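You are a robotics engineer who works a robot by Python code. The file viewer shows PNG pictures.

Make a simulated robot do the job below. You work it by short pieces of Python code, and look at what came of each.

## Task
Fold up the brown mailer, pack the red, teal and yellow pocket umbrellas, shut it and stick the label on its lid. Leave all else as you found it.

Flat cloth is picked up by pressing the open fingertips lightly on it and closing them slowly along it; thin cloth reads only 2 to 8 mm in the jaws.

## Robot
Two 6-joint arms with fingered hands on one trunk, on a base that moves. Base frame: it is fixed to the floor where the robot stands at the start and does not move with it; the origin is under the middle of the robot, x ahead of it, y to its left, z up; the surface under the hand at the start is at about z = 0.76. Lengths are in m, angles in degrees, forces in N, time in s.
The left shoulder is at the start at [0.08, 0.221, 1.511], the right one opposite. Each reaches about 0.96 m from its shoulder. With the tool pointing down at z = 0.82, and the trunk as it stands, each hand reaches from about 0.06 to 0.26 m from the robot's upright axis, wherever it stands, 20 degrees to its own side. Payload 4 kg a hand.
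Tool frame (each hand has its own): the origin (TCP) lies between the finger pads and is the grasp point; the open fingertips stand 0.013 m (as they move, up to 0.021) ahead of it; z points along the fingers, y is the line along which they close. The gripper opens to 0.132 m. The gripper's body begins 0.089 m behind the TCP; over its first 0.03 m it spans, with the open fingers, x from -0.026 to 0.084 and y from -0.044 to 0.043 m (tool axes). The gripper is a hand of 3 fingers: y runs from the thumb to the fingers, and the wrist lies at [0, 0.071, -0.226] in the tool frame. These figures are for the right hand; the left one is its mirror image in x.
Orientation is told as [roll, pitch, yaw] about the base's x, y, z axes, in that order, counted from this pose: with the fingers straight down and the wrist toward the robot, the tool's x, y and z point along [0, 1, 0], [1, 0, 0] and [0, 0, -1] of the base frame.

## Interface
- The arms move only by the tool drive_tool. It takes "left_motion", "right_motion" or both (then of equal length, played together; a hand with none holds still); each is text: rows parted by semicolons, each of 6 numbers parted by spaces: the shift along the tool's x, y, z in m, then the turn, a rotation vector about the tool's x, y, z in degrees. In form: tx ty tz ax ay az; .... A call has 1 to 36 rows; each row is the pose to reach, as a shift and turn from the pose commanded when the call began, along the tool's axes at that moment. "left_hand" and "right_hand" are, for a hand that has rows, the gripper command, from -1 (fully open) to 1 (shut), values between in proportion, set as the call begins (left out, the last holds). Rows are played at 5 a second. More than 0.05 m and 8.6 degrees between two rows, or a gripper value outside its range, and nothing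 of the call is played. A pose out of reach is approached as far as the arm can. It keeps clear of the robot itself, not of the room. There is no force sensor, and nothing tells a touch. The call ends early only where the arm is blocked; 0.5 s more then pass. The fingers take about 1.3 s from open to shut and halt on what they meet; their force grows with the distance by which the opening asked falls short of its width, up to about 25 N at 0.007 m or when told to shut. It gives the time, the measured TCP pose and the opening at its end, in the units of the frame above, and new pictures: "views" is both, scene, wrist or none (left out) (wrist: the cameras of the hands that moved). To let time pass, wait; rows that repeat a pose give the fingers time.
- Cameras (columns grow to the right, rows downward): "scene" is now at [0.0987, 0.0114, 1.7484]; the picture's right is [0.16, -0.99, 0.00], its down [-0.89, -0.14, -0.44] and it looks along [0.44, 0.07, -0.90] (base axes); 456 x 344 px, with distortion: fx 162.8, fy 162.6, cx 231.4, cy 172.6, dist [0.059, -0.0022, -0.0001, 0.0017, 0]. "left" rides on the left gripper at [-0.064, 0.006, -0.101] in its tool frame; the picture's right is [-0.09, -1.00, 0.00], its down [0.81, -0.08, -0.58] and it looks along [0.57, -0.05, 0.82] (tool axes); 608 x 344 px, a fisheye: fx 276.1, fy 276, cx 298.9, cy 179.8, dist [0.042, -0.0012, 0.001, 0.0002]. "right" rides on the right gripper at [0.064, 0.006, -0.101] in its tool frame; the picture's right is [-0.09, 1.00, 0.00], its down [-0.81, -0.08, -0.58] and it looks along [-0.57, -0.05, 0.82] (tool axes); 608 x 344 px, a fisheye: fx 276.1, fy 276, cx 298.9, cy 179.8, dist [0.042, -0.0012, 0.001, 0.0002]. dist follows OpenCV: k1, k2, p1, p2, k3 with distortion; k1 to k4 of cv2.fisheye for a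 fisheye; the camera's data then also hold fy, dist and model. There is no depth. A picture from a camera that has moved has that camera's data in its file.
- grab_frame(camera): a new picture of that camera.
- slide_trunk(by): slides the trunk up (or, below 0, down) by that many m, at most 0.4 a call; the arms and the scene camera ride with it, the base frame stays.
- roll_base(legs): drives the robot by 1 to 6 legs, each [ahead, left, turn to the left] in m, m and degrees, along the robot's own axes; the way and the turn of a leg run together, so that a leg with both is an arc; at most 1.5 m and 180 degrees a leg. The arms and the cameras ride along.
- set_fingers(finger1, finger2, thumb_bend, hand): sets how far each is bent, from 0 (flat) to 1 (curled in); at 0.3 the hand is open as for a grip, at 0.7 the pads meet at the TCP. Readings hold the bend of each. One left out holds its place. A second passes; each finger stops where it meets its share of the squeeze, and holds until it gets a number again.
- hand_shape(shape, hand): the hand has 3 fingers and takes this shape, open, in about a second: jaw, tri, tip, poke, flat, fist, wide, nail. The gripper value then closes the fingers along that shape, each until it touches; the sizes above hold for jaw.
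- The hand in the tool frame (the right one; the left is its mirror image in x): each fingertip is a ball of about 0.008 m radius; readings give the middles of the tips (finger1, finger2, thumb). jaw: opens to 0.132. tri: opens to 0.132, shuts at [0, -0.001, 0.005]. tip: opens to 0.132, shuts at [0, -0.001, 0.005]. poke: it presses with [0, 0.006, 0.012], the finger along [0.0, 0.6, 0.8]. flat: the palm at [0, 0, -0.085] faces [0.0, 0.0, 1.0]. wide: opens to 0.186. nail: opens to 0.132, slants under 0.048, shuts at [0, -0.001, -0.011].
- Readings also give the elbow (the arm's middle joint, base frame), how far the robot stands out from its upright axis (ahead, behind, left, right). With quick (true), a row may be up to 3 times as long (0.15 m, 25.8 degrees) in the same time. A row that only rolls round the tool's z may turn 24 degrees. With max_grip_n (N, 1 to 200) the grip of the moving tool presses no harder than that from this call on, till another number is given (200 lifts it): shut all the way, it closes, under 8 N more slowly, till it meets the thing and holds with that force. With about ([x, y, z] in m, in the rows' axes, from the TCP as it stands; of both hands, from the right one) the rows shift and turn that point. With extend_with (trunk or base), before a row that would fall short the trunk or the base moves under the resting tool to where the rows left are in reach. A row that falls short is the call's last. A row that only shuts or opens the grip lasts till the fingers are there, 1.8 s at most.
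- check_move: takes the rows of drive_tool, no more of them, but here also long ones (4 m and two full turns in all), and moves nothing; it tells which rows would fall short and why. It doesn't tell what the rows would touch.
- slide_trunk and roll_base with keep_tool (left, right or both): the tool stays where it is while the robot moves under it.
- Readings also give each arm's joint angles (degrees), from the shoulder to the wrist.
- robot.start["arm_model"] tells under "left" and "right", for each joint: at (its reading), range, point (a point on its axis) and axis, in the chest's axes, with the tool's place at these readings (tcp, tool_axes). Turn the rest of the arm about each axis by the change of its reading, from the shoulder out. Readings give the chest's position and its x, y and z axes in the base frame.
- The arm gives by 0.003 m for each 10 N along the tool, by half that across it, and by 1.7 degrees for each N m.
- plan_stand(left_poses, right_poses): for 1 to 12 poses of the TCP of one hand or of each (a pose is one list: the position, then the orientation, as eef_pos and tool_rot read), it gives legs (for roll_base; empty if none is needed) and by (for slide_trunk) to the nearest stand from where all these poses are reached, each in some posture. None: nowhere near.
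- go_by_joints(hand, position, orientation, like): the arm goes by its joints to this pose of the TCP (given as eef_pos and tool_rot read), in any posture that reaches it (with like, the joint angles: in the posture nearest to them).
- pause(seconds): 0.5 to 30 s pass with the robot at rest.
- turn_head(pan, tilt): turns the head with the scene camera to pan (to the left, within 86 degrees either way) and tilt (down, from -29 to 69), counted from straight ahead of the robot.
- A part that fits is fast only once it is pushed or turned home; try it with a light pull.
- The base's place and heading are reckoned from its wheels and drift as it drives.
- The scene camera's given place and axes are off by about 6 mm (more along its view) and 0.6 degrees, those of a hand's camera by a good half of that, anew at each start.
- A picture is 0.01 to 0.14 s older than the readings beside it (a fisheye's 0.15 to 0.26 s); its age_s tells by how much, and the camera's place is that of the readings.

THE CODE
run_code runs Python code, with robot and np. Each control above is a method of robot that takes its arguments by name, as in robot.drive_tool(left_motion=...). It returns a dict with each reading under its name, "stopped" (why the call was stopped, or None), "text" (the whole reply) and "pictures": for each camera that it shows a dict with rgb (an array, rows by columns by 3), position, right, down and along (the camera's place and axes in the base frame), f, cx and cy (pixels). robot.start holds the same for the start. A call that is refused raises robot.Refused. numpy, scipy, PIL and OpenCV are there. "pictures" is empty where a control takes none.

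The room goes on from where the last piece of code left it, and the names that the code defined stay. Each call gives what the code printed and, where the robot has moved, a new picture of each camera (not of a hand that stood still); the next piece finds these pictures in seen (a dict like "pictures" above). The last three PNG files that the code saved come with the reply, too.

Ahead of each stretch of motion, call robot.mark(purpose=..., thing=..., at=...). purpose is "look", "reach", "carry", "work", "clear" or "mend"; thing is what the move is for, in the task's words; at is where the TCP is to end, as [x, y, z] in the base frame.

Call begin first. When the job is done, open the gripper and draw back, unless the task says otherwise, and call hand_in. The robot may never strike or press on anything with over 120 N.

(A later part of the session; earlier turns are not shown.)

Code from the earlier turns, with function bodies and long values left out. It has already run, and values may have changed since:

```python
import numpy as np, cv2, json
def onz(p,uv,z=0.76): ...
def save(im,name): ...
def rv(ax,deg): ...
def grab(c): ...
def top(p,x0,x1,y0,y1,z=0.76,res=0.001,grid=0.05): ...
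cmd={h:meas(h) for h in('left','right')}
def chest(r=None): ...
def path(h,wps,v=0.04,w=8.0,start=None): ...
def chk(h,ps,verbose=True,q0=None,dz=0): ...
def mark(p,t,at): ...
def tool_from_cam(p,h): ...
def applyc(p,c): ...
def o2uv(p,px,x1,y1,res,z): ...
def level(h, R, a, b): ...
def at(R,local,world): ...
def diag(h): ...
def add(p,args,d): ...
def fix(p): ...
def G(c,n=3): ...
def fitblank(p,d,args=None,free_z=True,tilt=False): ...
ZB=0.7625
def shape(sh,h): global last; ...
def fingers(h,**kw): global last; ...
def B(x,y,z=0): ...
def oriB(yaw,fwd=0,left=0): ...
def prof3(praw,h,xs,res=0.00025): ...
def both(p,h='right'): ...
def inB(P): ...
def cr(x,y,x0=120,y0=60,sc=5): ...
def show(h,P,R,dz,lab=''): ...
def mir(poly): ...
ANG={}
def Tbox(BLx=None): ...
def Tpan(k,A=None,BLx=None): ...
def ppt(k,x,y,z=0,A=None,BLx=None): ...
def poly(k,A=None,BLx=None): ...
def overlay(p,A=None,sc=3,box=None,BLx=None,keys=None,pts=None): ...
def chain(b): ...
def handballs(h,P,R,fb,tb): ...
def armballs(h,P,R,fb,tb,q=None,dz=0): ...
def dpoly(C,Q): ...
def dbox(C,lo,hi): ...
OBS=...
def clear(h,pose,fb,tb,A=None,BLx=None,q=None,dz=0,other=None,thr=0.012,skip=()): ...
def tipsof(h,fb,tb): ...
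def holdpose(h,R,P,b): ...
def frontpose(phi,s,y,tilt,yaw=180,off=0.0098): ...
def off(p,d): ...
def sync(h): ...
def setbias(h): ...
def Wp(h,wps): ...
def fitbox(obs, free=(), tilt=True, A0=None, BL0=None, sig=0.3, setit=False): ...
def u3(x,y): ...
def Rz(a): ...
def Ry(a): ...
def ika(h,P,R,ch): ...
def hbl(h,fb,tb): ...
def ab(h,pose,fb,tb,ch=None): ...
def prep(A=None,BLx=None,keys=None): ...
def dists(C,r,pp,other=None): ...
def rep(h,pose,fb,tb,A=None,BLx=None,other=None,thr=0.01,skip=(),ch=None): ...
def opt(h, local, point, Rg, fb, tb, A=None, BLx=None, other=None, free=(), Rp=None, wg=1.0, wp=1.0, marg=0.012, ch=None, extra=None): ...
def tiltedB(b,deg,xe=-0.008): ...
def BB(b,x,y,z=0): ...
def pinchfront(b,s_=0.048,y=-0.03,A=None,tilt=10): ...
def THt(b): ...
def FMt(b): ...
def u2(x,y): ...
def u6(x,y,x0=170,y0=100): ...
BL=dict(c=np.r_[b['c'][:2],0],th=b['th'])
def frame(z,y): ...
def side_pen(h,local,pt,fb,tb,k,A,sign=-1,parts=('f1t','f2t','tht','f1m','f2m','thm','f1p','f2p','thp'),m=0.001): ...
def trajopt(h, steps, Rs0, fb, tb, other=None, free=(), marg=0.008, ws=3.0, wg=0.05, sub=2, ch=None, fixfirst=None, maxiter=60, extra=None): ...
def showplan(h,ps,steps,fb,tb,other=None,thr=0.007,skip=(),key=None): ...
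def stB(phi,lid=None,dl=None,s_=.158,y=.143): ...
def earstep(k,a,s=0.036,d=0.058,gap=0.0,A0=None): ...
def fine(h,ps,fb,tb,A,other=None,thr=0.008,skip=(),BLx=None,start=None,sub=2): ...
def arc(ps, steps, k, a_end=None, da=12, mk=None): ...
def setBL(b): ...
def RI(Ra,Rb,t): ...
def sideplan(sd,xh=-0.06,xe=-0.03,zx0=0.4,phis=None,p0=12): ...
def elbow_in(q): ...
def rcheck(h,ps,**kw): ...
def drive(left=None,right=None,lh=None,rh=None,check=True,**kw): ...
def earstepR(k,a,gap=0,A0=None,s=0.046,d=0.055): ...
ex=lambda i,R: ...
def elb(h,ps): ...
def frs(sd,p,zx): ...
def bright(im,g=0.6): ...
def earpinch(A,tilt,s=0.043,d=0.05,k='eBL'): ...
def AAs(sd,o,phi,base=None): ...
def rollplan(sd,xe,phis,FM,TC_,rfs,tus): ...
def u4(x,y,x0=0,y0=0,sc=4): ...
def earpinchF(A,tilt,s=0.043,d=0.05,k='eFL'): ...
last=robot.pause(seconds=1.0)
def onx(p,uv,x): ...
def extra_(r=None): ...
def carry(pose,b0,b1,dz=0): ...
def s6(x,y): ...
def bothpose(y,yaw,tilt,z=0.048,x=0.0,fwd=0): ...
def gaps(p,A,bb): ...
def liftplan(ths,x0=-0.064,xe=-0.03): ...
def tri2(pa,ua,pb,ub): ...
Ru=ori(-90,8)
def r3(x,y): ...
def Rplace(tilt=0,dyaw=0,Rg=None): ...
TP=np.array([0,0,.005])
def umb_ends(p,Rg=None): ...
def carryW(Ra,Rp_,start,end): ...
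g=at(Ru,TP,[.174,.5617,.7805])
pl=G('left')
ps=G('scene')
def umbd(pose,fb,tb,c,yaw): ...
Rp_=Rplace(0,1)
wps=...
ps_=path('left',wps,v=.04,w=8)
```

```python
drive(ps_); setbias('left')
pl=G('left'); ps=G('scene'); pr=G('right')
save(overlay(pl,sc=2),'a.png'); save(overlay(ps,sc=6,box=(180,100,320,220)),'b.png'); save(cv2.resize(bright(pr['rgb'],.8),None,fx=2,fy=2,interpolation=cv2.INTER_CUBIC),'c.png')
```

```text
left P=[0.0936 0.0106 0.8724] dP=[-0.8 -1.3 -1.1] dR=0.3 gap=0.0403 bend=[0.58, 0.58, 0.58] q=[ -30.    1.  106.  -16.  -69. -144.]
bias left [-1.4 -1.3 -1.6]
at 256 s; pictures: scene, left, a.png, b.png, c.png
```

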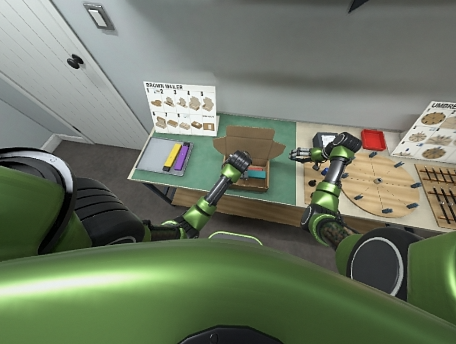

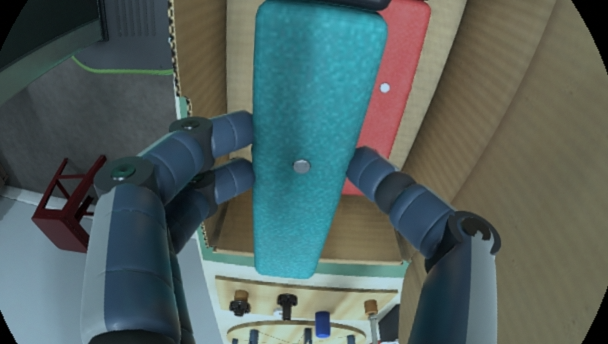

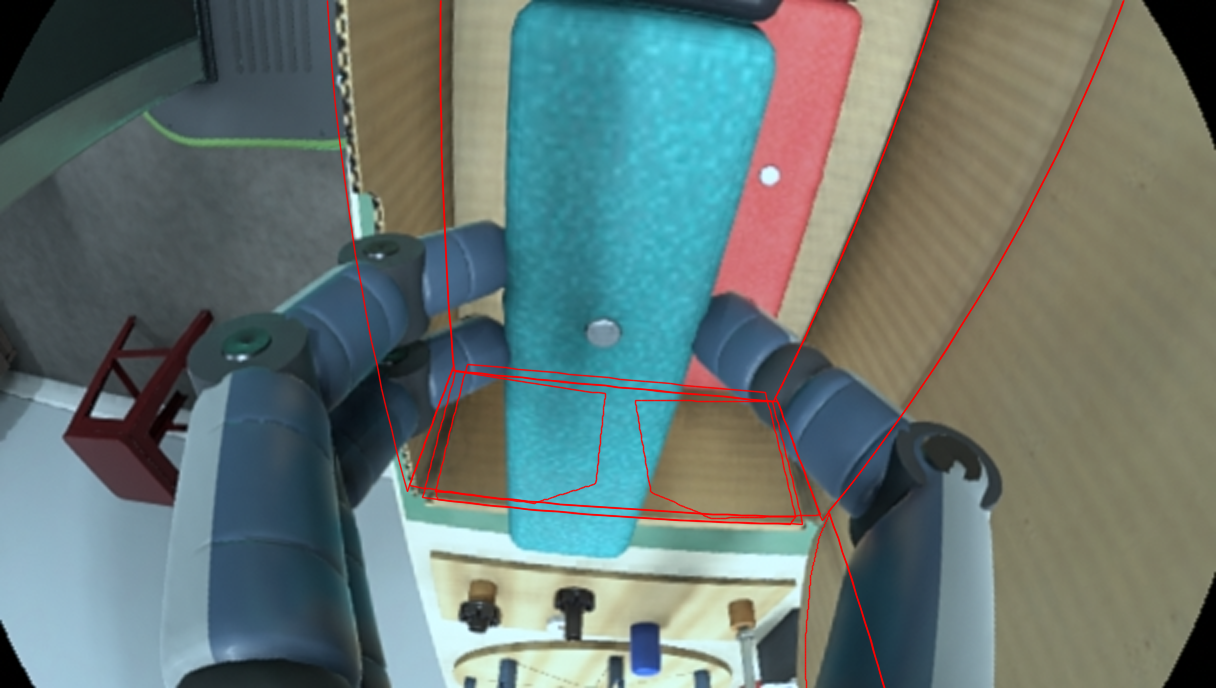

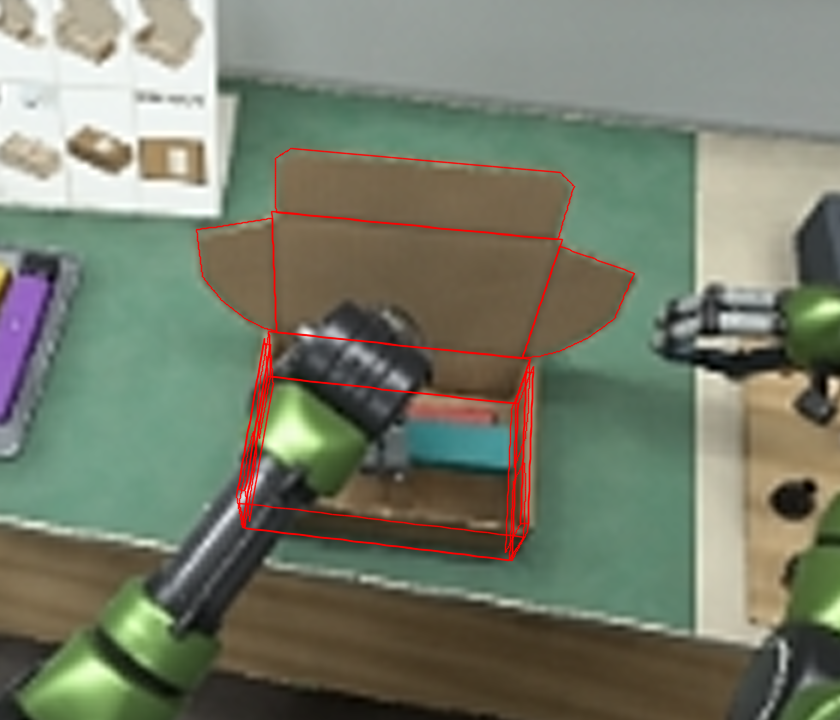

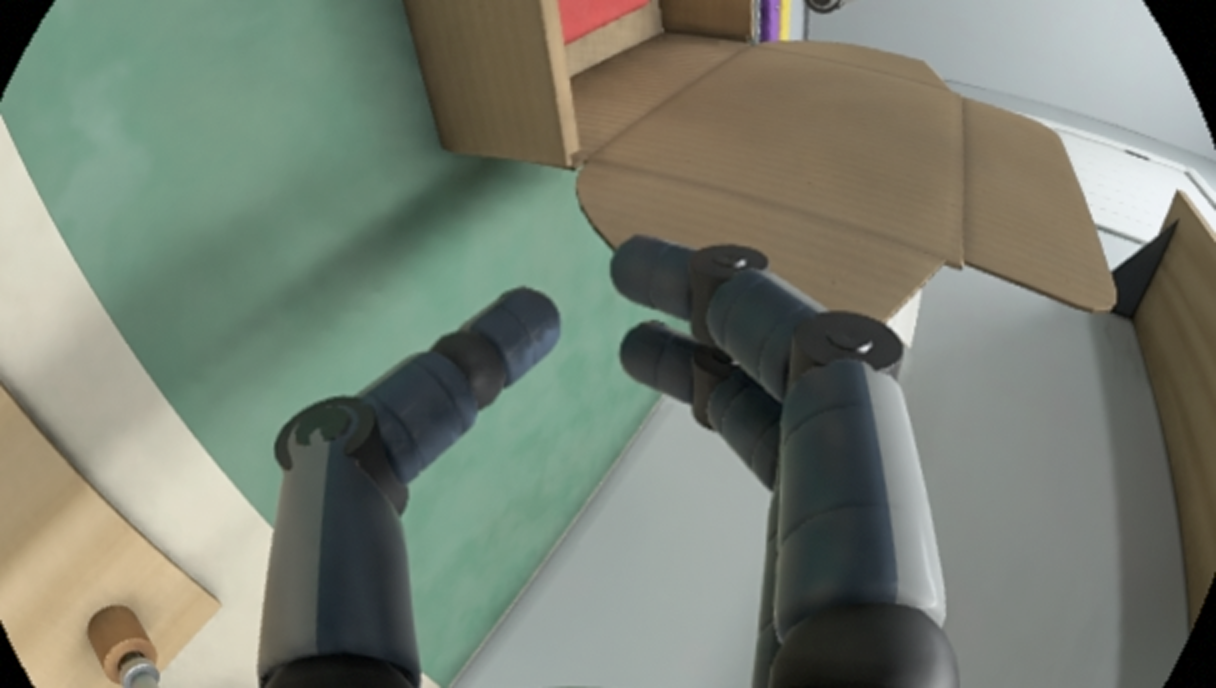

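```python
print('red button',inB(onz(pl,[[384.7,87.7]],ZB+.0265)).round(4),'front top',inB(onz(pl,[[171,10],[176,80],[203,225]],ZB+.078)).round(4))
w=Wp('left',[at(Rplace(0,1),TP,B(-.021,.001,.06))+(.025,),at(Rplace(0,1),TP,B(-.0235,.001,.032))+(.016,),at(Rplace(0,1),TP,B(-.024,.001,.0215))+(.011,)])
drive(path('left',w))
pl=G('left'); print(inB(tool_from_cam(grab('left'),'left')[0]).round(4))
save(overlay(pl,sc=2),'a.png')
```

```text
red button [[0.0321 0.005  0.0265]] front top [[-0.0872  0.0525  0.078 ]
 [-0.0878  0.0182  0.078 ]
 [-0.0866 -0.0966  0.078 ]]
left P=[0.0935 0.0132 0.7913] dP=[-0.4 -0.9  0.8] dR=0.3 gap=0.0401 bend=[0.58, 0.58, 0.58] q=[ -30.   -0.   93.  -18.  -56. -140.]
[-0.0243  0.0029  0.0273]
at 258 s; pictures: scene, left, a.png
```

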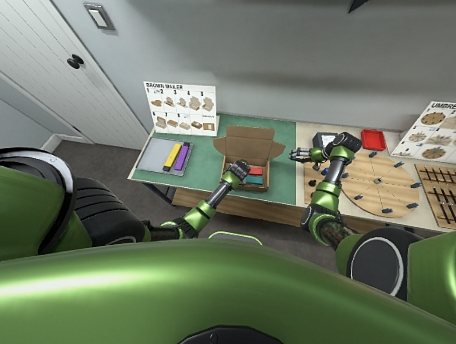

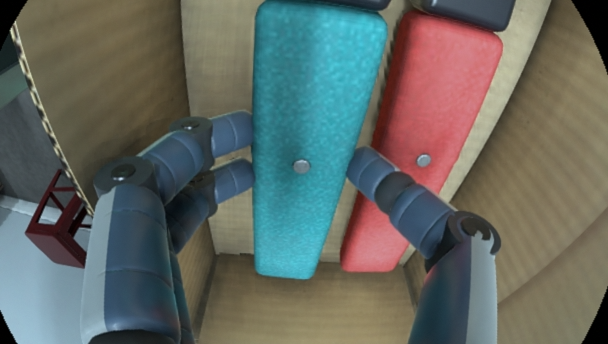

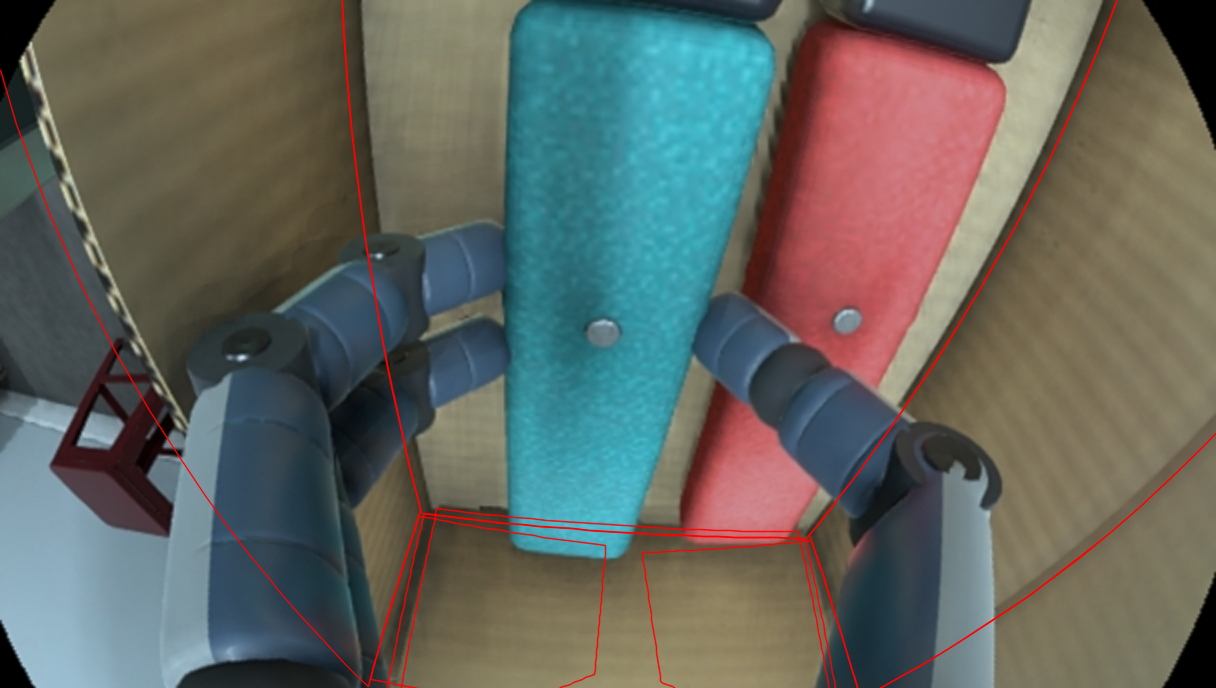

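```python
mark('clear','teal pocket umbrella',B(-.02,0,.11))
drive([cmd['left']],lh=0.25)
pl=G('left'); save(overlay(pl,sc=2),'a.png')
for n_,uv in(('x',None),): pass
```

```text
left P=[0.0948 0.0146 0.7914] dP=[0.9 0.4 0.9] dR=0.2 gap=0.0483 bend=[0.55, 0.55, 0.55] q=[ -30.   -0.   93.  -18.  -56. -140.]
at 260 s; pictures: scene, left, a.png
```

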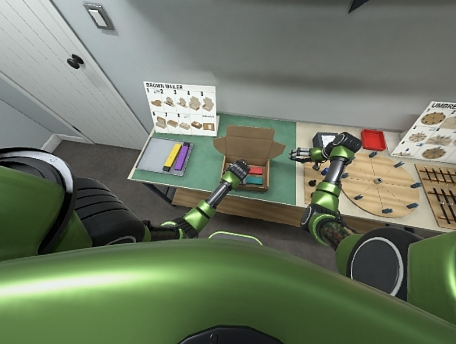

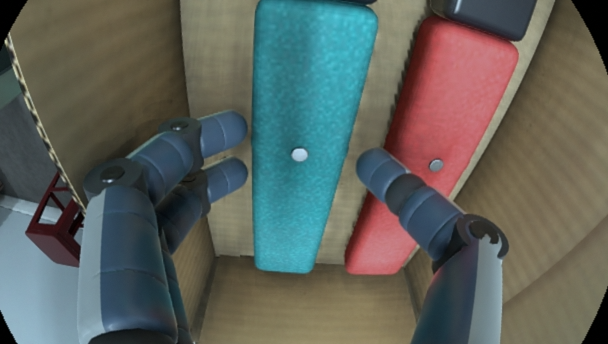

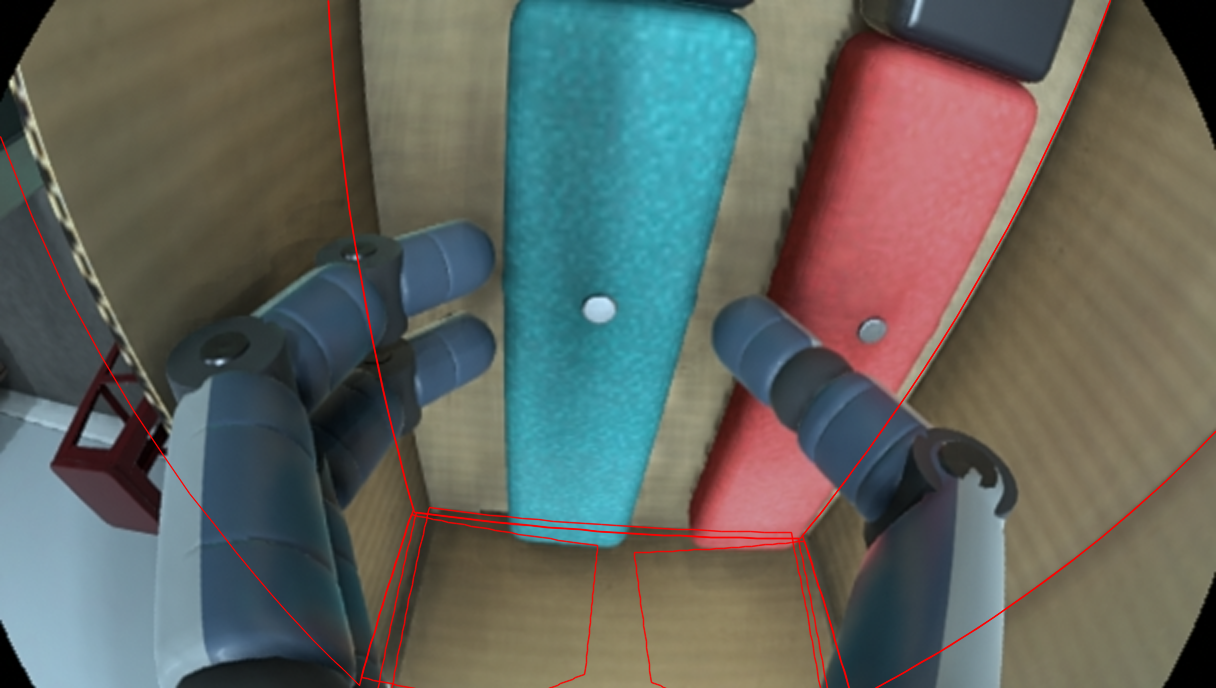

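```python
print('teal',inB(onz(pl,[[299.3,154.5]],ZB+.0265)).round(4),'red',inB(onz(pl,[[436,165]],ZB+.0265)).round(4))
c0=cmd['left']; Rp=c0[1]; Ry_=rv([0,0,1],-5)@Ru
wps=[(c0[0]+np.array([.001,0,.04]),Rp),(c0[0]+np.array([.004,0.005,.085]),Rp),
     at(RI(Ry_,Rp,.75),TP,[.11,.18,.88]),at(RI(Ry_,Rp,.45),TP,[.12,.31,.878]),at(RI(Ry_,Rp,.12),TP,[.15,.44,.86]),at(Ry_,TP,[.163,.4865,.820])]
ps_=path('left',wps,v=.045,w=8.2)
print(len(ps_)); chk('left',ps_); fine('left',ps_,.55,.55,ANG,thr=.004,skip=('tray',))
mark('reach','yellow pocket umbrella',[.163,.495,.785])
drive(ps_); setbias('left')
pl=G('left'); ps=G('scene')
save(cv2.resize(bright(pl['rgb'],.8),None,fx=2,fy=2,interpolation=cv2.INTER_CUBIC),'a.png')
save(top(pl,0.04,0.32,0.36,0.64,z=.787,res=.0004,grid=.02),'b.png')
save(overlay(ps,sc=6,box=(180,100,320,220)),'c.png')
```

```text
teal [[-0.0228  0.0071  0.0265]] red [[0.0392 0.0102 0.0265]]
16
left 16 rows; ik err 0.0000 min [ -29.   -4.   79.  -33.  -74. -146.] max [  23.   15.  113.  -14.  -62. -111.] end [  23.   15.   79.  -33.  -70. -111.] maxstep 7.0
15 1.0  q=[23, 15, 79, -33, -70, -111]
left P=[0.1593 0.4871 0.8234] dP=[-3.   0.6 -1.6] dR=0.2 gap=0.0496 bend=[0.55, 0.55, 0.55] q=[  23.   14.   81.  -33.  -70. -112.]
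bias left [-2.8  0.8 -2.5]
at 264 s; pictures: scene, left, a.png, b.png, c.png
```

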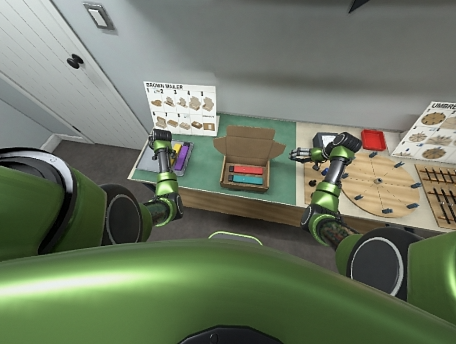

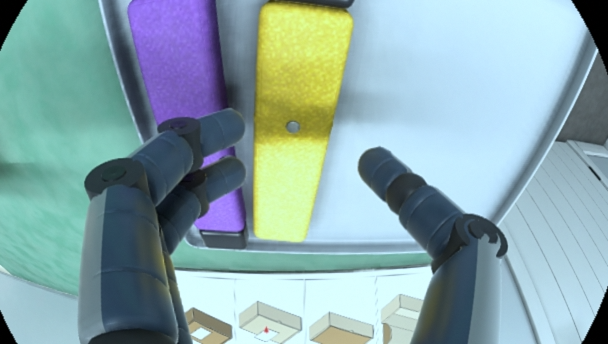

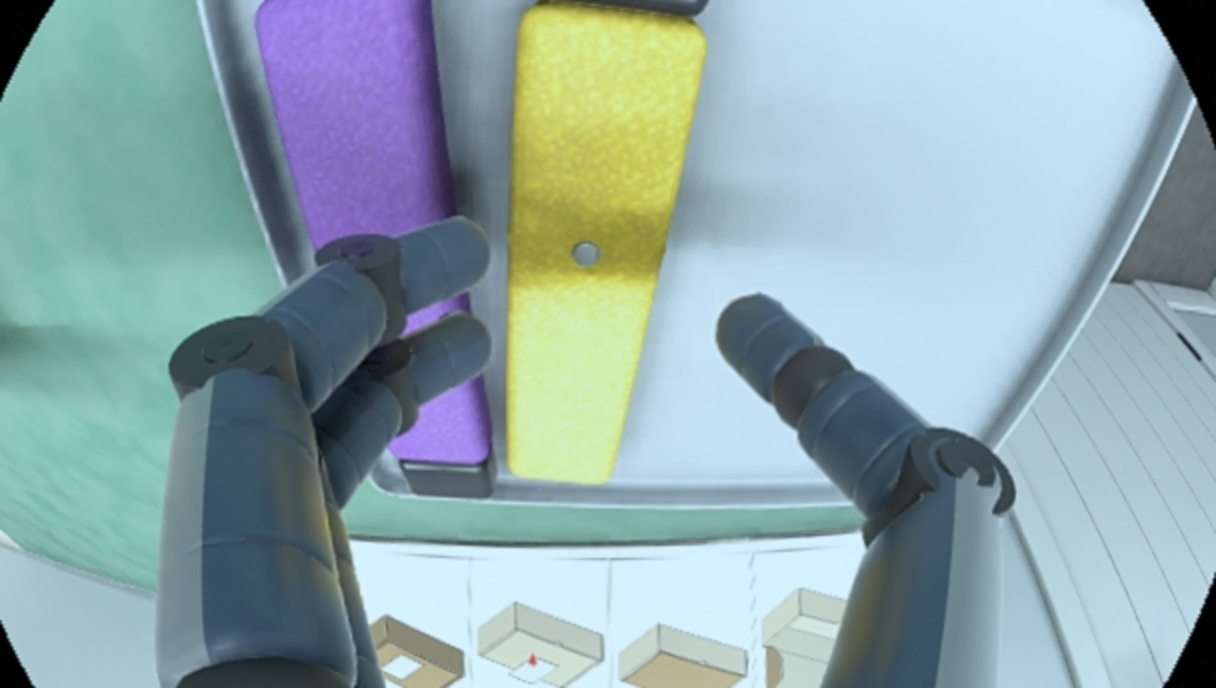

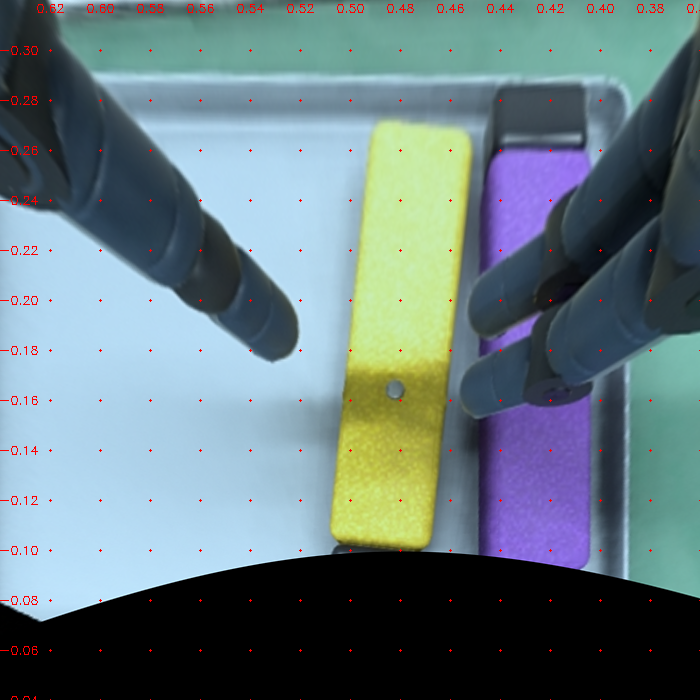

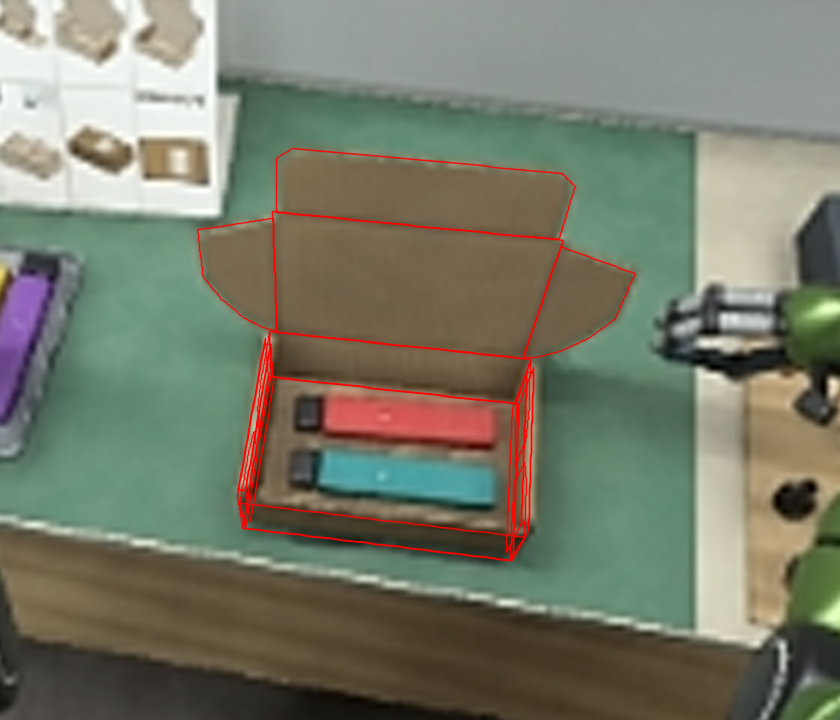

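```python
w=[at(Ry_,TP,[.165,.487,.7875])+(.018,),at(Ry_,TP,[.1655,.492,.7835])+(.007,),at(Ry_,TP,[.166,.498,.7808])+(.007,)]
drive(path('left',w))
mark('carry','yellow pocket umbrella',B(0.008,0,.045))
drive([cmd['left']],lh=1.0)
pl0=G('left')
drive(path('left',[off(cmd['left'],[0,0,.06])],v=.03))
pl=G('left'); ps=G('scene')
save(cv2.resize(bright(pl0['rgb'],.8),None,fx=2,fy=2,interpolation=cv2.INTER_CUBIC),'c.png')
save(cv2.resize(bright(pl['rgb'],.8),None,fx=2,fy=2,interpolation=cv2.INTER_CUBIC),'a.png')
save(top(pl,0.04,0.32,0.36,0.64,z=.787,res=.0004,grid=.02),'b.png')
```

```text
left P=[0.1654 0.496  0.7908] dP=[ 0.1 -2.   5. ] dR=0.9 gap=0.0522 bend=[0.53, 0.54, 0.55] q=[  24.   17.   72.  -33.  -64. -109.]
left P=[0.1643 0.4988 0.7862] dP=[-1.   0.8  0.4] dR=0.3 gap=0.0407 bend=[0.53, 0.53, 0.63] q=[  24.   16.   72.  -34.  -64. -108.]
left P=[0.1631 0.4992 0.845 ] dP=[-2.2  1.2 -0.8] dR=0.2 gap=0.0408 bend=[0.53, 0.53, 0.63] q=[  24.   16.   82.  -32.  -72. -114.]
at 268 s; pictures: scene, left, c.png, a.png, b.png
```

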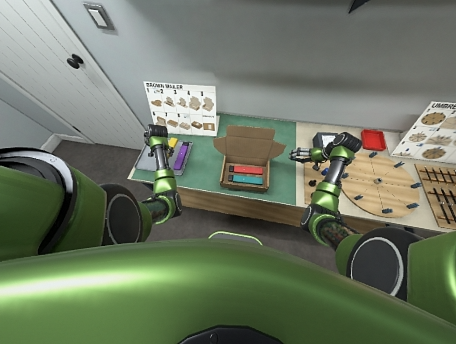

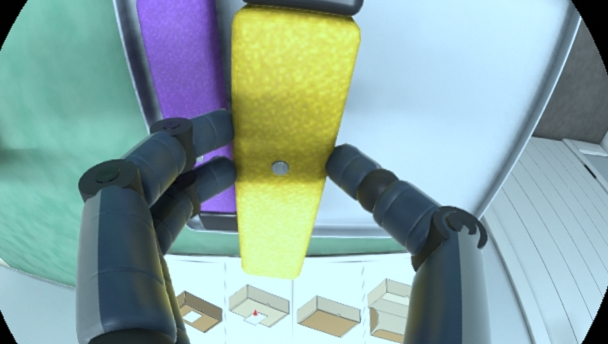

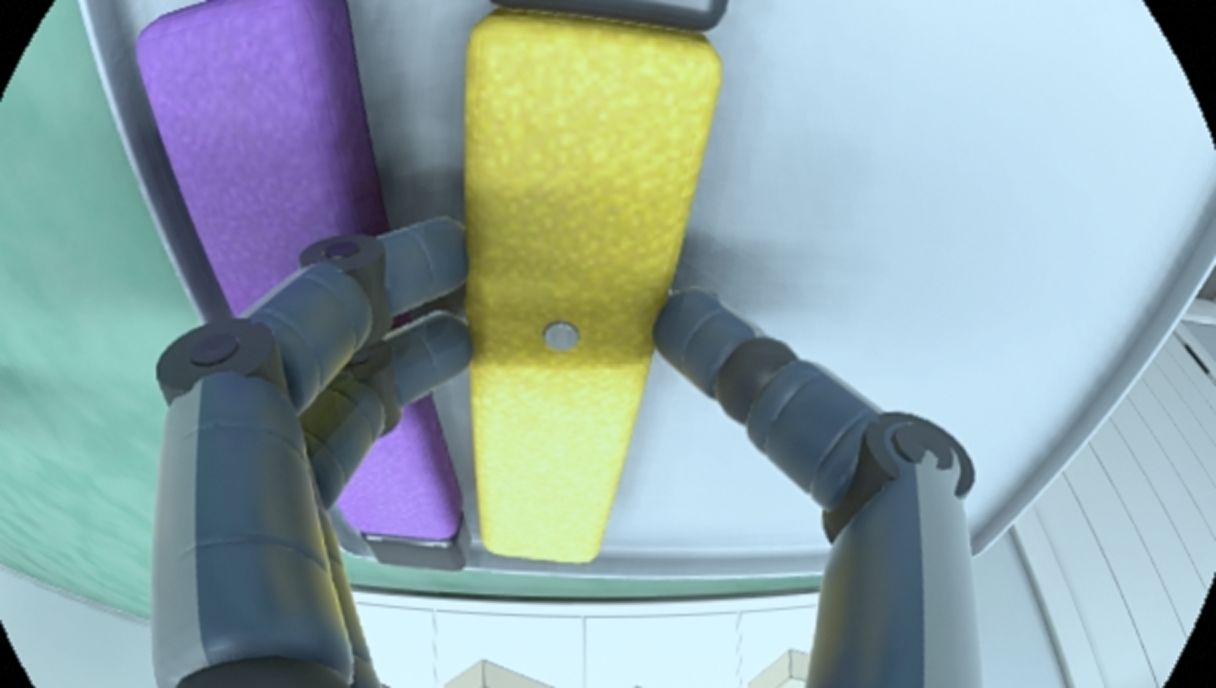

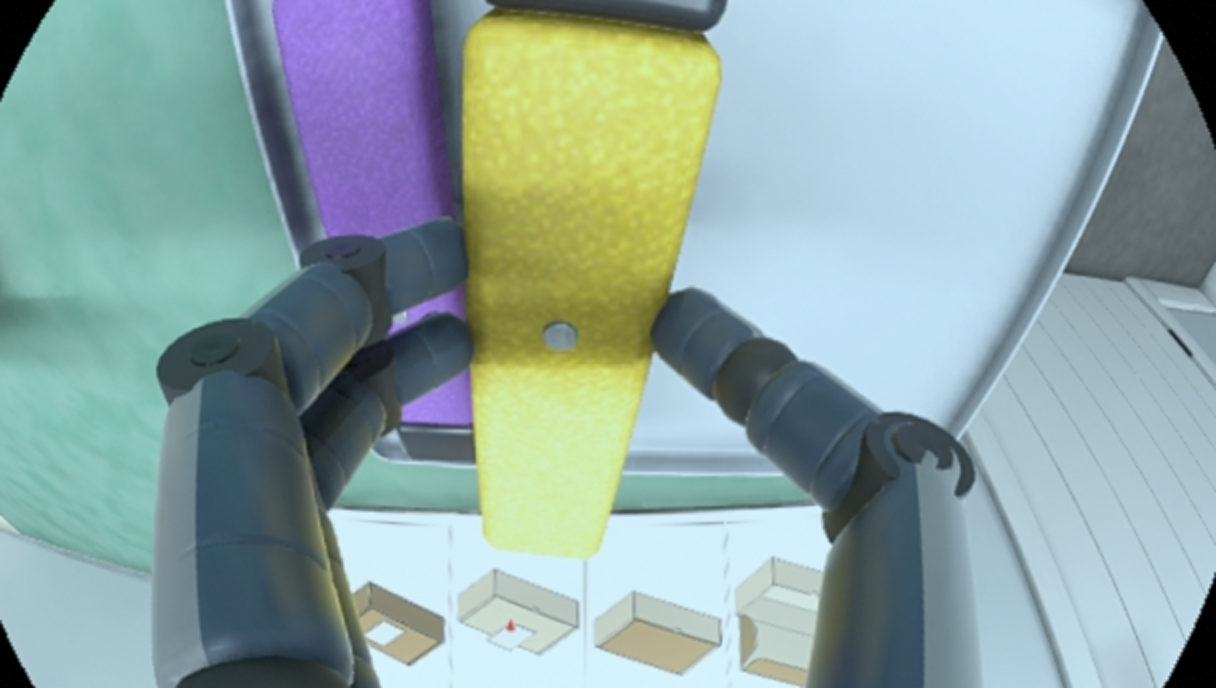

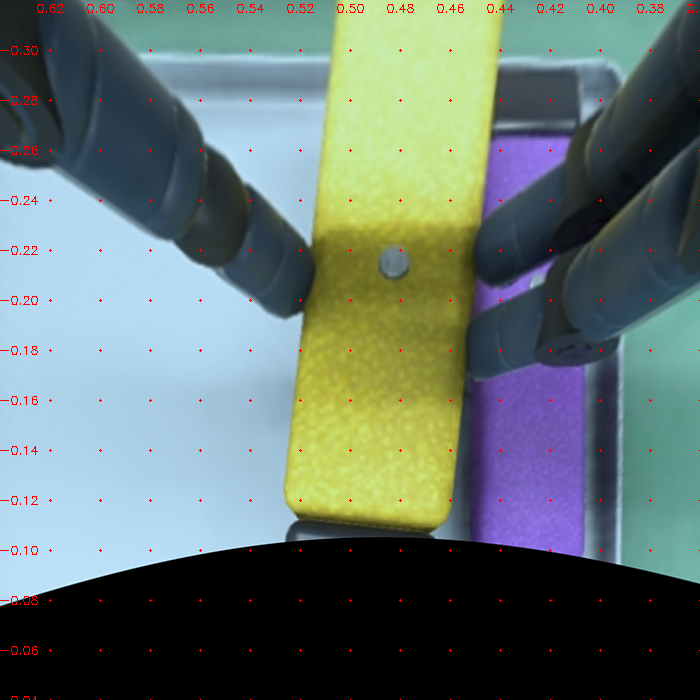

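```python
Rp_=Rplace(2,5); TY=TP+np.array([0,.008,0])
wps=[at(RI(Ry_,Rp_,.2),TY,[.14,.42,.872]),at(RI(Ry_,Rp_,.55),TY,[.11,.30,.877]),at(RI(Ry_,Rp_,.8),TY,[.105,.18,.877]),at(Rp_,TY,B(.006,0.002,.106))]
ps_=path('left',wps,v=.04,w=8)
print(len(ps_)); chk('left',ps_); elb('left',ps_)
fine('left',ps_,.53,.63,ANG)
for p in ps_[6:]: print(umb_ends(p))
pf=at(Rp_,TY,B(.008,.002,.0445)); print(rep('left',pf,.53,.63,thr=.015),rep('left',pf,.52,.55,thr=.015))
```

```text
16
left 16 rows; ik err 0.0000 min [ -28.   -5.   87.  -30.  -74. -147.] max [  23.   13.  113.  -14.  -67. -119.] end [ -28.    5.  101.  -18.  -67. -141.] maxstep 6.0
[(0.19, 0.267), (0.174, 0.257), (0.159, 0.249), (0.141, 0.24), (0.125, 0.232), (0.11, 0.227), (0.096, 0.223), (0.09, 0.221), (0.086, 0.22), (0.085, 0.219), (0.085, 0.219), (0.092, 0.216), (0.102, 0.212), (0.113, 0.206), (0.125, 0.198), (0.137, 0.187)]
15 1.0  q=[-28, 5, 101, -18, -67, -141]
(array([0.076, 0.214, 0.115]), array([-0.055,  0.37 ,  0.114]))
(array([0.067, 0.179, 0.115]), array([-0.05 ,  0.344,  0.114]))
(array([0.058, 0.143, 0.115]), array([-0.045,  0.318,  0.114]))
(array([0.048, 0.109, 0.115]), array([-0.039,  0.292,  0.114]))
(array([0.038, 0.075, 0.115]), array([-0.033,  0.265,  0.114]))
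(array([0.035, 0.039, 0.114]), array([-0.026,  0.233,  0.112]))
(array([0.032, 0.004, 0.112]), array([-0.018,  0.201,  0.111]))
(array([ 0.029, -0.031,  0.11 ]), array([-0.01 ,  0.168,  0.109]))
(array([ 0.026, -0.066,  0.108]), array([-0.003,  0.135,  0.108]))
(array([ 0.023, -0.1  ,  0.107]), array([0.005, 0.102, 0.106]))
 q=[-28, 4, 91, -20, -57, -138]  q=[-28, 4, 91, -20, -57, -138]
at 268 s; pictures: none, as the robot has not moved
```

```python
Rp_=Rplace(2,-4)
wps=[at(RI(Ry_,Rp_,.2),TY,[.14,.42,.872]),at(RI(Ry_,Rp_,.55),TY,[.11,.30,.877]),at(RI(Ry_,Rp_,.8),TY,[.105,.18,.877]),at(Rp_,TY,B(.006,0.002,.106))]
ps_=path('left',wps,v=.04,w=8); print(len(ps_)); chk('left',ps_); fine('left',ps_,.53,.63,ANG); print(umb_ends(ps_[-1]))
drive(ps_); setbias('left')
pl=G('left'); ps=G('scene')
save(overlay(pl,sc=2),'a.png'); save(overlay(ps,sc=6,box=(180,100,320,220)),'b.png')
```

```text
16
left 16 rows; ik err 0.0000 min [ -27.   -5.   87.  -30.  -73. -156.] max [  23.   13.  113.   -8.  -64. -119.] end [ -27.    5.  101.  -11.  -64. -152.] maxstep 6.0
15 1.0  q=[-27, 5, 101, -11, -64, -152]
(array([ 0.007, -0.101,  0.106]), array([0.021, 0.101, 0.107]))
left P=[0.1271 0.0133 0.8744] dP=[-3.2 -1.3  0.7] dR=0.1 gap=0.0406 bend=[0.53, 0.53, 0.63] q=[ -27.    4.  102.  -11.  -65. -152.]
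bias left [-1.5 -0.7 -1. ]
at 272 s; pictures: scene, left, a.png, b.png
```

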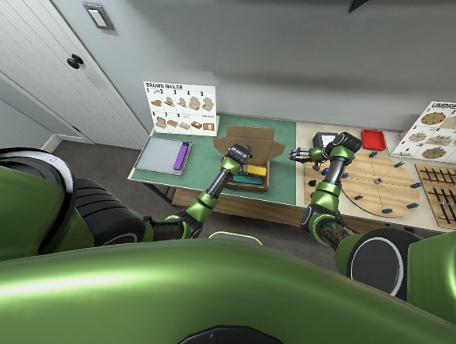

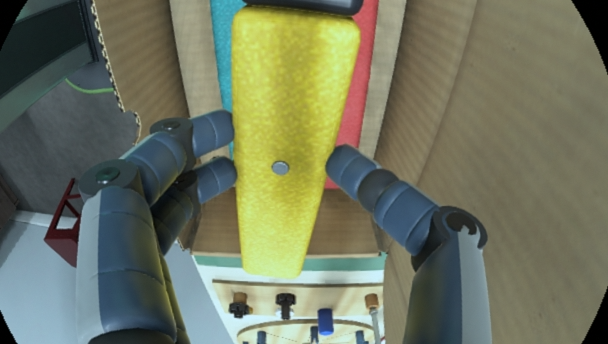

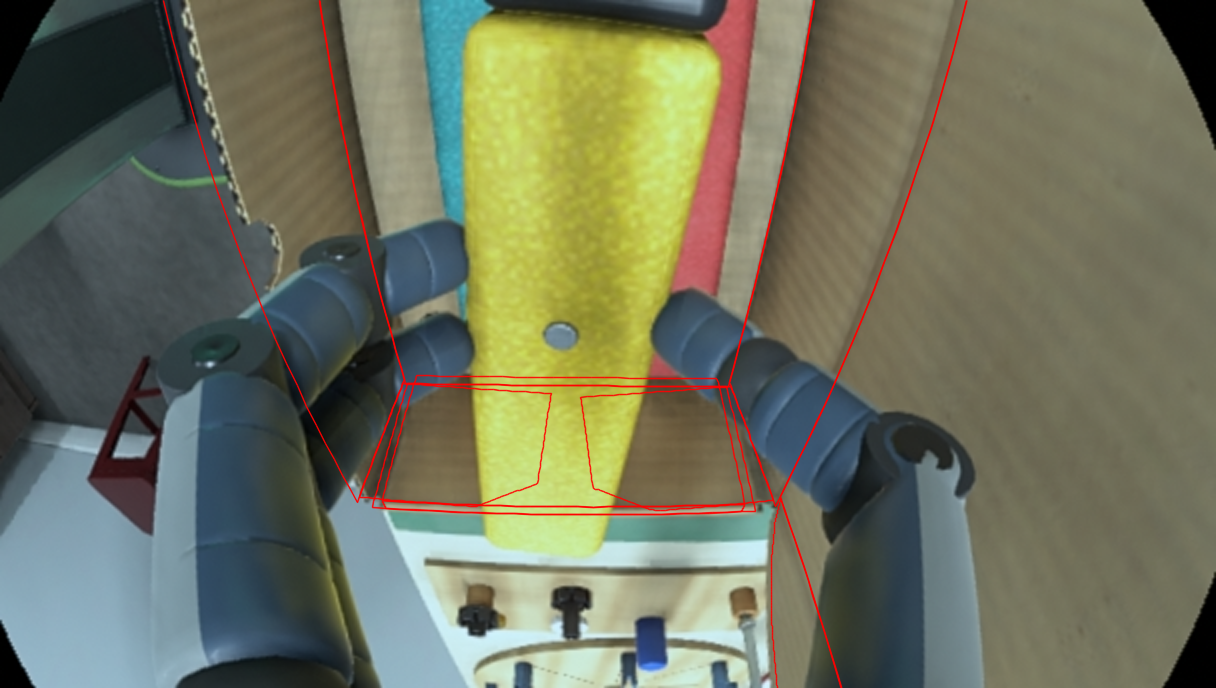

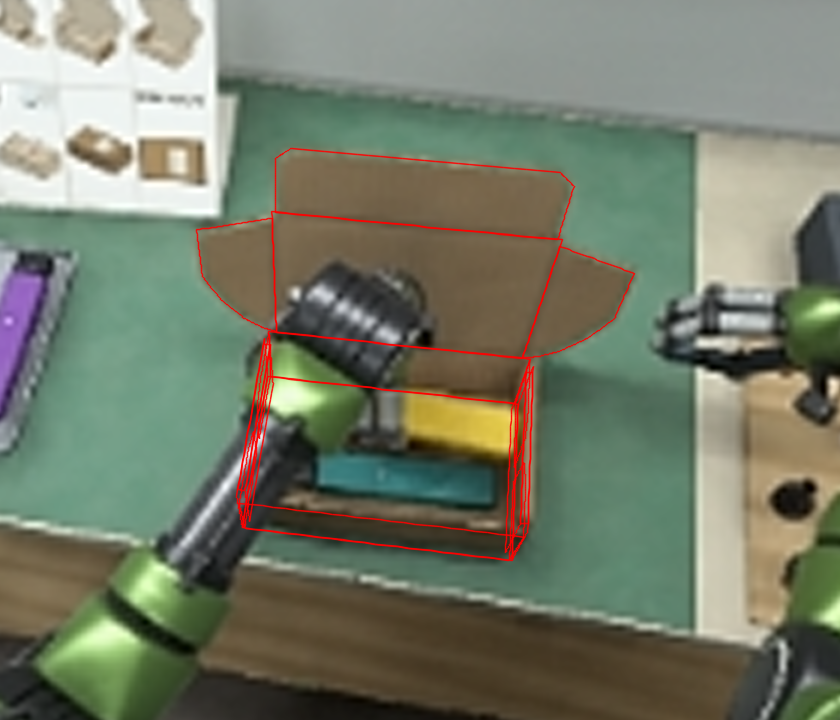

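```python
w=Wp('left',[at(Rp_,TY,B(.008,.002,.06))+(.025,),at(Rp_,TY,B(.008,.002,.043))+(.009,)])
drive(path('left',w))
mark('clear','yellow pocket umbrella',B(0.0,0,.11))
drive([cmd['left']],lh=0.0)
pl=G('left'); ps=G('scene')
save(overlay(pl,sc=2),'a.png'); save(overlay(ps,sc=6,box=(180,100,320,220)),'b.png')
```

```text
left P=[0.1327 0.0137 0.8121] dP=[-1.  -1.7  0.3] dR=0.1 gap=0.0406 bend=[0.53, 0.53, 0.63] q=[ -26.    4.   92.  -12.  -55. -150.]
left P=[0.1326 0.0137 0.8124] dP=[-1.1 -1.8  0.6] dR=0.2 gap=0.0658 bend=[0.5, 0.5, 0.5] q=[ -26.    4.   92.  -12.  -55. -150.]
at 275 s; pictures: scene, left, a.png, b.png
```

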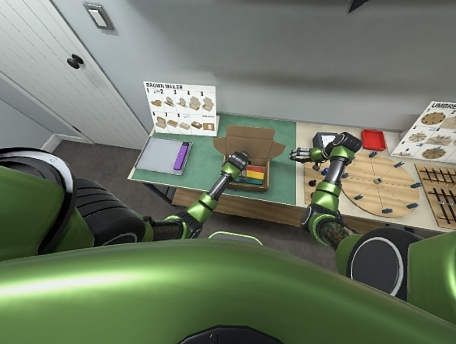

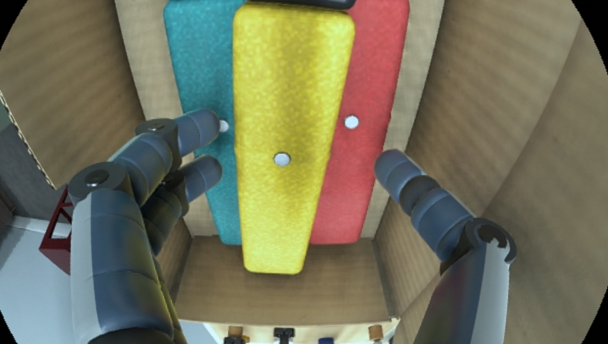

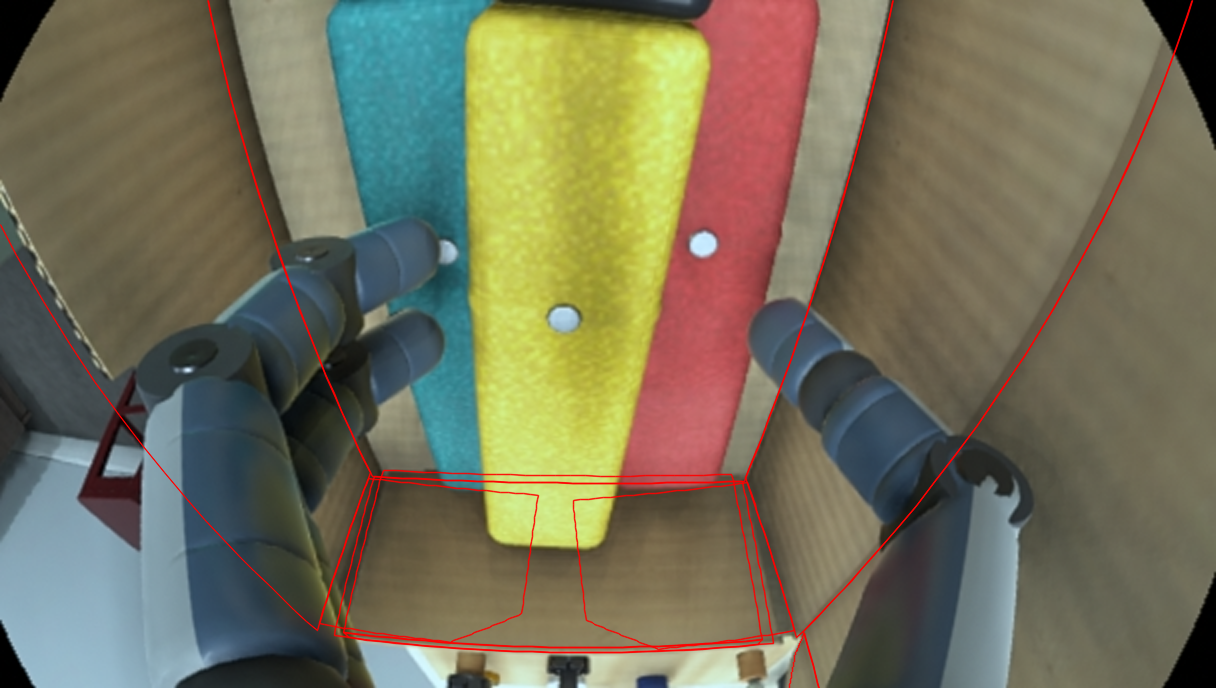

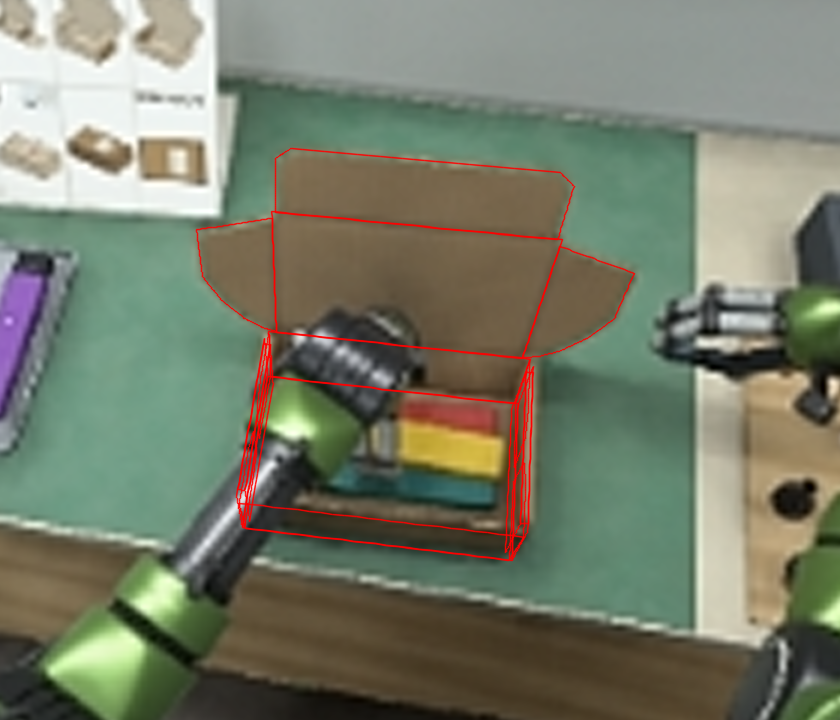

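```python
for b in(.3,.35,.4,.5,.6,.66,.7): print(b,np.round(chain(b),4).tolist())
print(last['right_joints'] if 'right_joints' in last else [k for k in last.keys()])
print(rep('right',cmd['right'],.66,.66), chest()[0])
```

```text
0.3 [[0.022, -0.089], [0.059, -0.049], [0.07, -0.018], [0.074, 0.005]]
0.35 [[0.022, -0.089], [0.0578, -0.048], [0.0651, -0.0168], [0.0658, 0.005]]
0.4 [[0.022, -0.089], [0.0565, -0.047], [0.0602, -0.0157], [0.0576, 0.005]]
0.5 [[0.022, -0.089], [0.054, -0.0451], [0.0504, -0.0134], [0.0411, 0.005]]
0.6 [[0.022, -0.089], [0.051, -0.0429], [0.0399, -0.0116], [0.0247, 0.005]]
0.66 [[0.022, -0.089], [0.048, -0.0412], [0.0322, -0.0118], [0.0147, 0.005]]
0.7 [[0.022, -0.089], [0.046, -0.04], [0.027, -0.012], [0.008, 0.005]]
['stopped', 'text', 'time', 'left_eef_pos', 'left_tool_rot', 'left_finger_gap', 'left_shape', 'left_bend', 'left_fingertips', 'left_joint angles', 'left_elbow', 'right_eef_pos', 'right_tool_rot', 'right_finger_gap', 'right_shape', 'right_bend', 'right_fingertips', 'right_joint angles', 'right_elbow', "left joints allow a turn about the tool's z of", 'trunk travel left (down, up)', 'robot x, y, heading', 'stands out', 'chest position', 'chest axes', 'head pan, tilt', 'pictures']
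 q=[19, 20, 81, 19, -101, -99] [-0.3881245   0.00393388  1.4097    ]
at 275 s; pictures: none, as the robot has not moved
```

```python
from scipy.optimize import brentq
EY=rv([0,0,1],BL['th'])@np.array([0,1.,0])
def AA(**kw): A=dict(ANG); A.update(kw); return A
def loc(k,P,A):
    T=Tpan(k,A); return (np.asarray(P)-T[:3,3])@T[:3,:3]
def tips(h,fb,tb):
    f=FMt(fb); sx=1 if h=='right' else -1
    return np.array([f+[.012*sx,0,0],f-[.012*sx,0,0],THt(tb)])
def strad(t,b,p,zx,yt,d=.055,cf=0,ct=0,lid=None):
    A=AA(tuck=t) if lid is None else AA(tuck=t,lid=lid)
    T=tips('right',b,b)
    def pose(roll):
        R=rv(EY,-roll)@frs('R',p,zx)
        P=ppt('tuck',.329+d,0,-.0095-cf,A)-R@T[0]
        z2=loc('tuck',P+R@T[1],A)[2]
        if z2>-.0095-cf: P=P+Tpan('tuck',A)[:3,2]*(-.0095-cf-z2)
        P=P+EY*(yt-loc('lid',P+R@T[2],A)[1])
        return P,R
    f=lambda r:(lambda q:loc('lid',q[0]+q[1]@T[2],A)[2]-.0095-ct)(pose(r))
    r=brentq(f,-60,70); return pose(r),A,r
def clr(h,pose,fb,tb,A,skipn=(),ch=None,skipk=()):
    n,C,r,q,over=ab(h,pose,fb,tb,ch); D=dists(C,r,prep(A)); m=~np.isin(n,skipn); best=(9,'')
    for k,d in D.items():
        if k in skipk: continue
        dd=np.where(m,d,9); i=dd.argmin()
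        if dd[i]<best[0]: best=(dd[i],k+':'+n[i])
    return best,q
out=[]
for b in(.3,.36,.42,.48):
 for p in(0,10,20,30):
  for zx in(0,.15,.3,.45):
   for yt in(-.10,-.108):
    try:
        res=[]
        for t in(0,20,45,70,90,112):
            po,A,r=strad(t,b,p,zx,yt,d=.058-.006*t/112); c,q=clr('right',po,b,b,A,('f1t','f2t','tht')); res.append((c[0],c[1],t,q[4],loc('tuck',po[0]+po[1]@tips('right',b,b)[0],A)[1]))
        w=min(res); out.append((round(w[0]*1e3,1),w[1],w[2],b,p,zx,yt,round(min(r[3] for r in res)),round(res[0][4],3)))
    except Exception as e: pass
out.sort(reverse=True)
for o in out[:25]: print(o)
```

```text
(np.float64(2.9), 'tuck:f1m', 0, 0.36, 0, 0.15, -0.108, -107, np.float64(-0.105))
(np.float64(2.4), 'dR:thm', 0, 0.3, 0, 0.15, -0.108, -105, np.float64(-0.105))
(np.float64(1.9), 'tuck:f1m', 0, 0.48, 30, 0.3, -0.1, -124, np.float64(-0.052))
(np.float64(1.9), 'tuck:f1m', 0, 0.48, 30, 0.3, -0.108, -125, np.float64(-0.06))
(np.float64(1.9), 'lid:thm', 90, 0.48, 20, 0.15, -0.1, -121, np.float64(-0.067))
(np.float64(1.9), 'dR:thm', 90, 0.48, 20, 0.15, -0.108, -121, np.float64(-0.075))
(np.float64(1.8), 'dR:thm', 90, 0.48, 0, 0.3, -0.108, -110, np.float64(-0.104))
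(np.float64(1.7), 'dR:thm', 0, 0.48, 30, 0.15, -0.108, -125, np.float64(-0.061))
(np.float64(1.5), 'dR:thm', 90, 0.42, 0, 0.15, -0.108, -110, np.float64(-0.105))
(np.float64(1.4), 'dR:thm', 0, 0.48, 30, 0.15, -0.1, -125, np.float64(-0.053))
(np.float64(0.7), 'lid:thm', 90, 0.48, 10, 0.15, -0.1, -116, np.float64(-0.082))
(np.float64(0.7), 'dR:thm', 90, 0.48, 10, 0.15, -0.108, -117, np.float64(-0.09))
(np.float64(0.6), 'tuck:f1m', 0, 0.48, 0, 0.45, -0.108, -107, np.float64(-0.102))
(np.float64(0.2), 'tuck:f1m', 20, 0.3, 0, 0.3, -0.108, -102, np.float64(-0.104))
(np.float64(0.1), 'tuck:f1m', 0, 0.42, 0, 0.3, -0.108, -107, np.float64(-0.104))
(np.float64(0.1), 'dR:thm', 0, 0.42, 30, 0.15, -0.108, -122, np.float64(-0.051))
(np.float64(-0.0), 'tuck:f1m', 0, 0.48, 20, 0.3, -0.1, -119, np.float64(-0.065))
(np.float64(-0.0), 'tuck:f1m', 0, 0.48, 20, 0.3, -0.108, -119, np.float64(-0.073))
(np.float64(-0.1), 'tuck:f1m', 0, 0.48, 30, 0.45, -0.1, -123, np.float64(-0.051))
(np.float64(-0.1), 'tuck:f1m', 0, 0.48, 30, 0.45, -0.108, -123, np.float64(-0.059))
(np.float64(-0.2), 'dR:thm', 0, 0.42, 30, 0.15, -0.1, -122, np.float64(-0.043))
(np.float64(-0.3), 'tuck:f1m', 0, 0.42, 20, 0.15, -0.1, -117, np.float64(-0.06))
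(np.float64(-0.3), 'tuck:f1m', 0, 0.42, 20, 0.15, -0.108, -118, np.float64(-0.068))
(np.float64(-0.5), 'tuck:f1m', 0, 0.36, 0, 0.3, -0.108, -104, np.float64(-0.104))
(np.float64(-0.5), 'lid:thm', 90, 0.48, 0, 0.15, -0.1, -112, np.float64(-0.097))
at 275 s; pictures: none, as the robot has not moved
```

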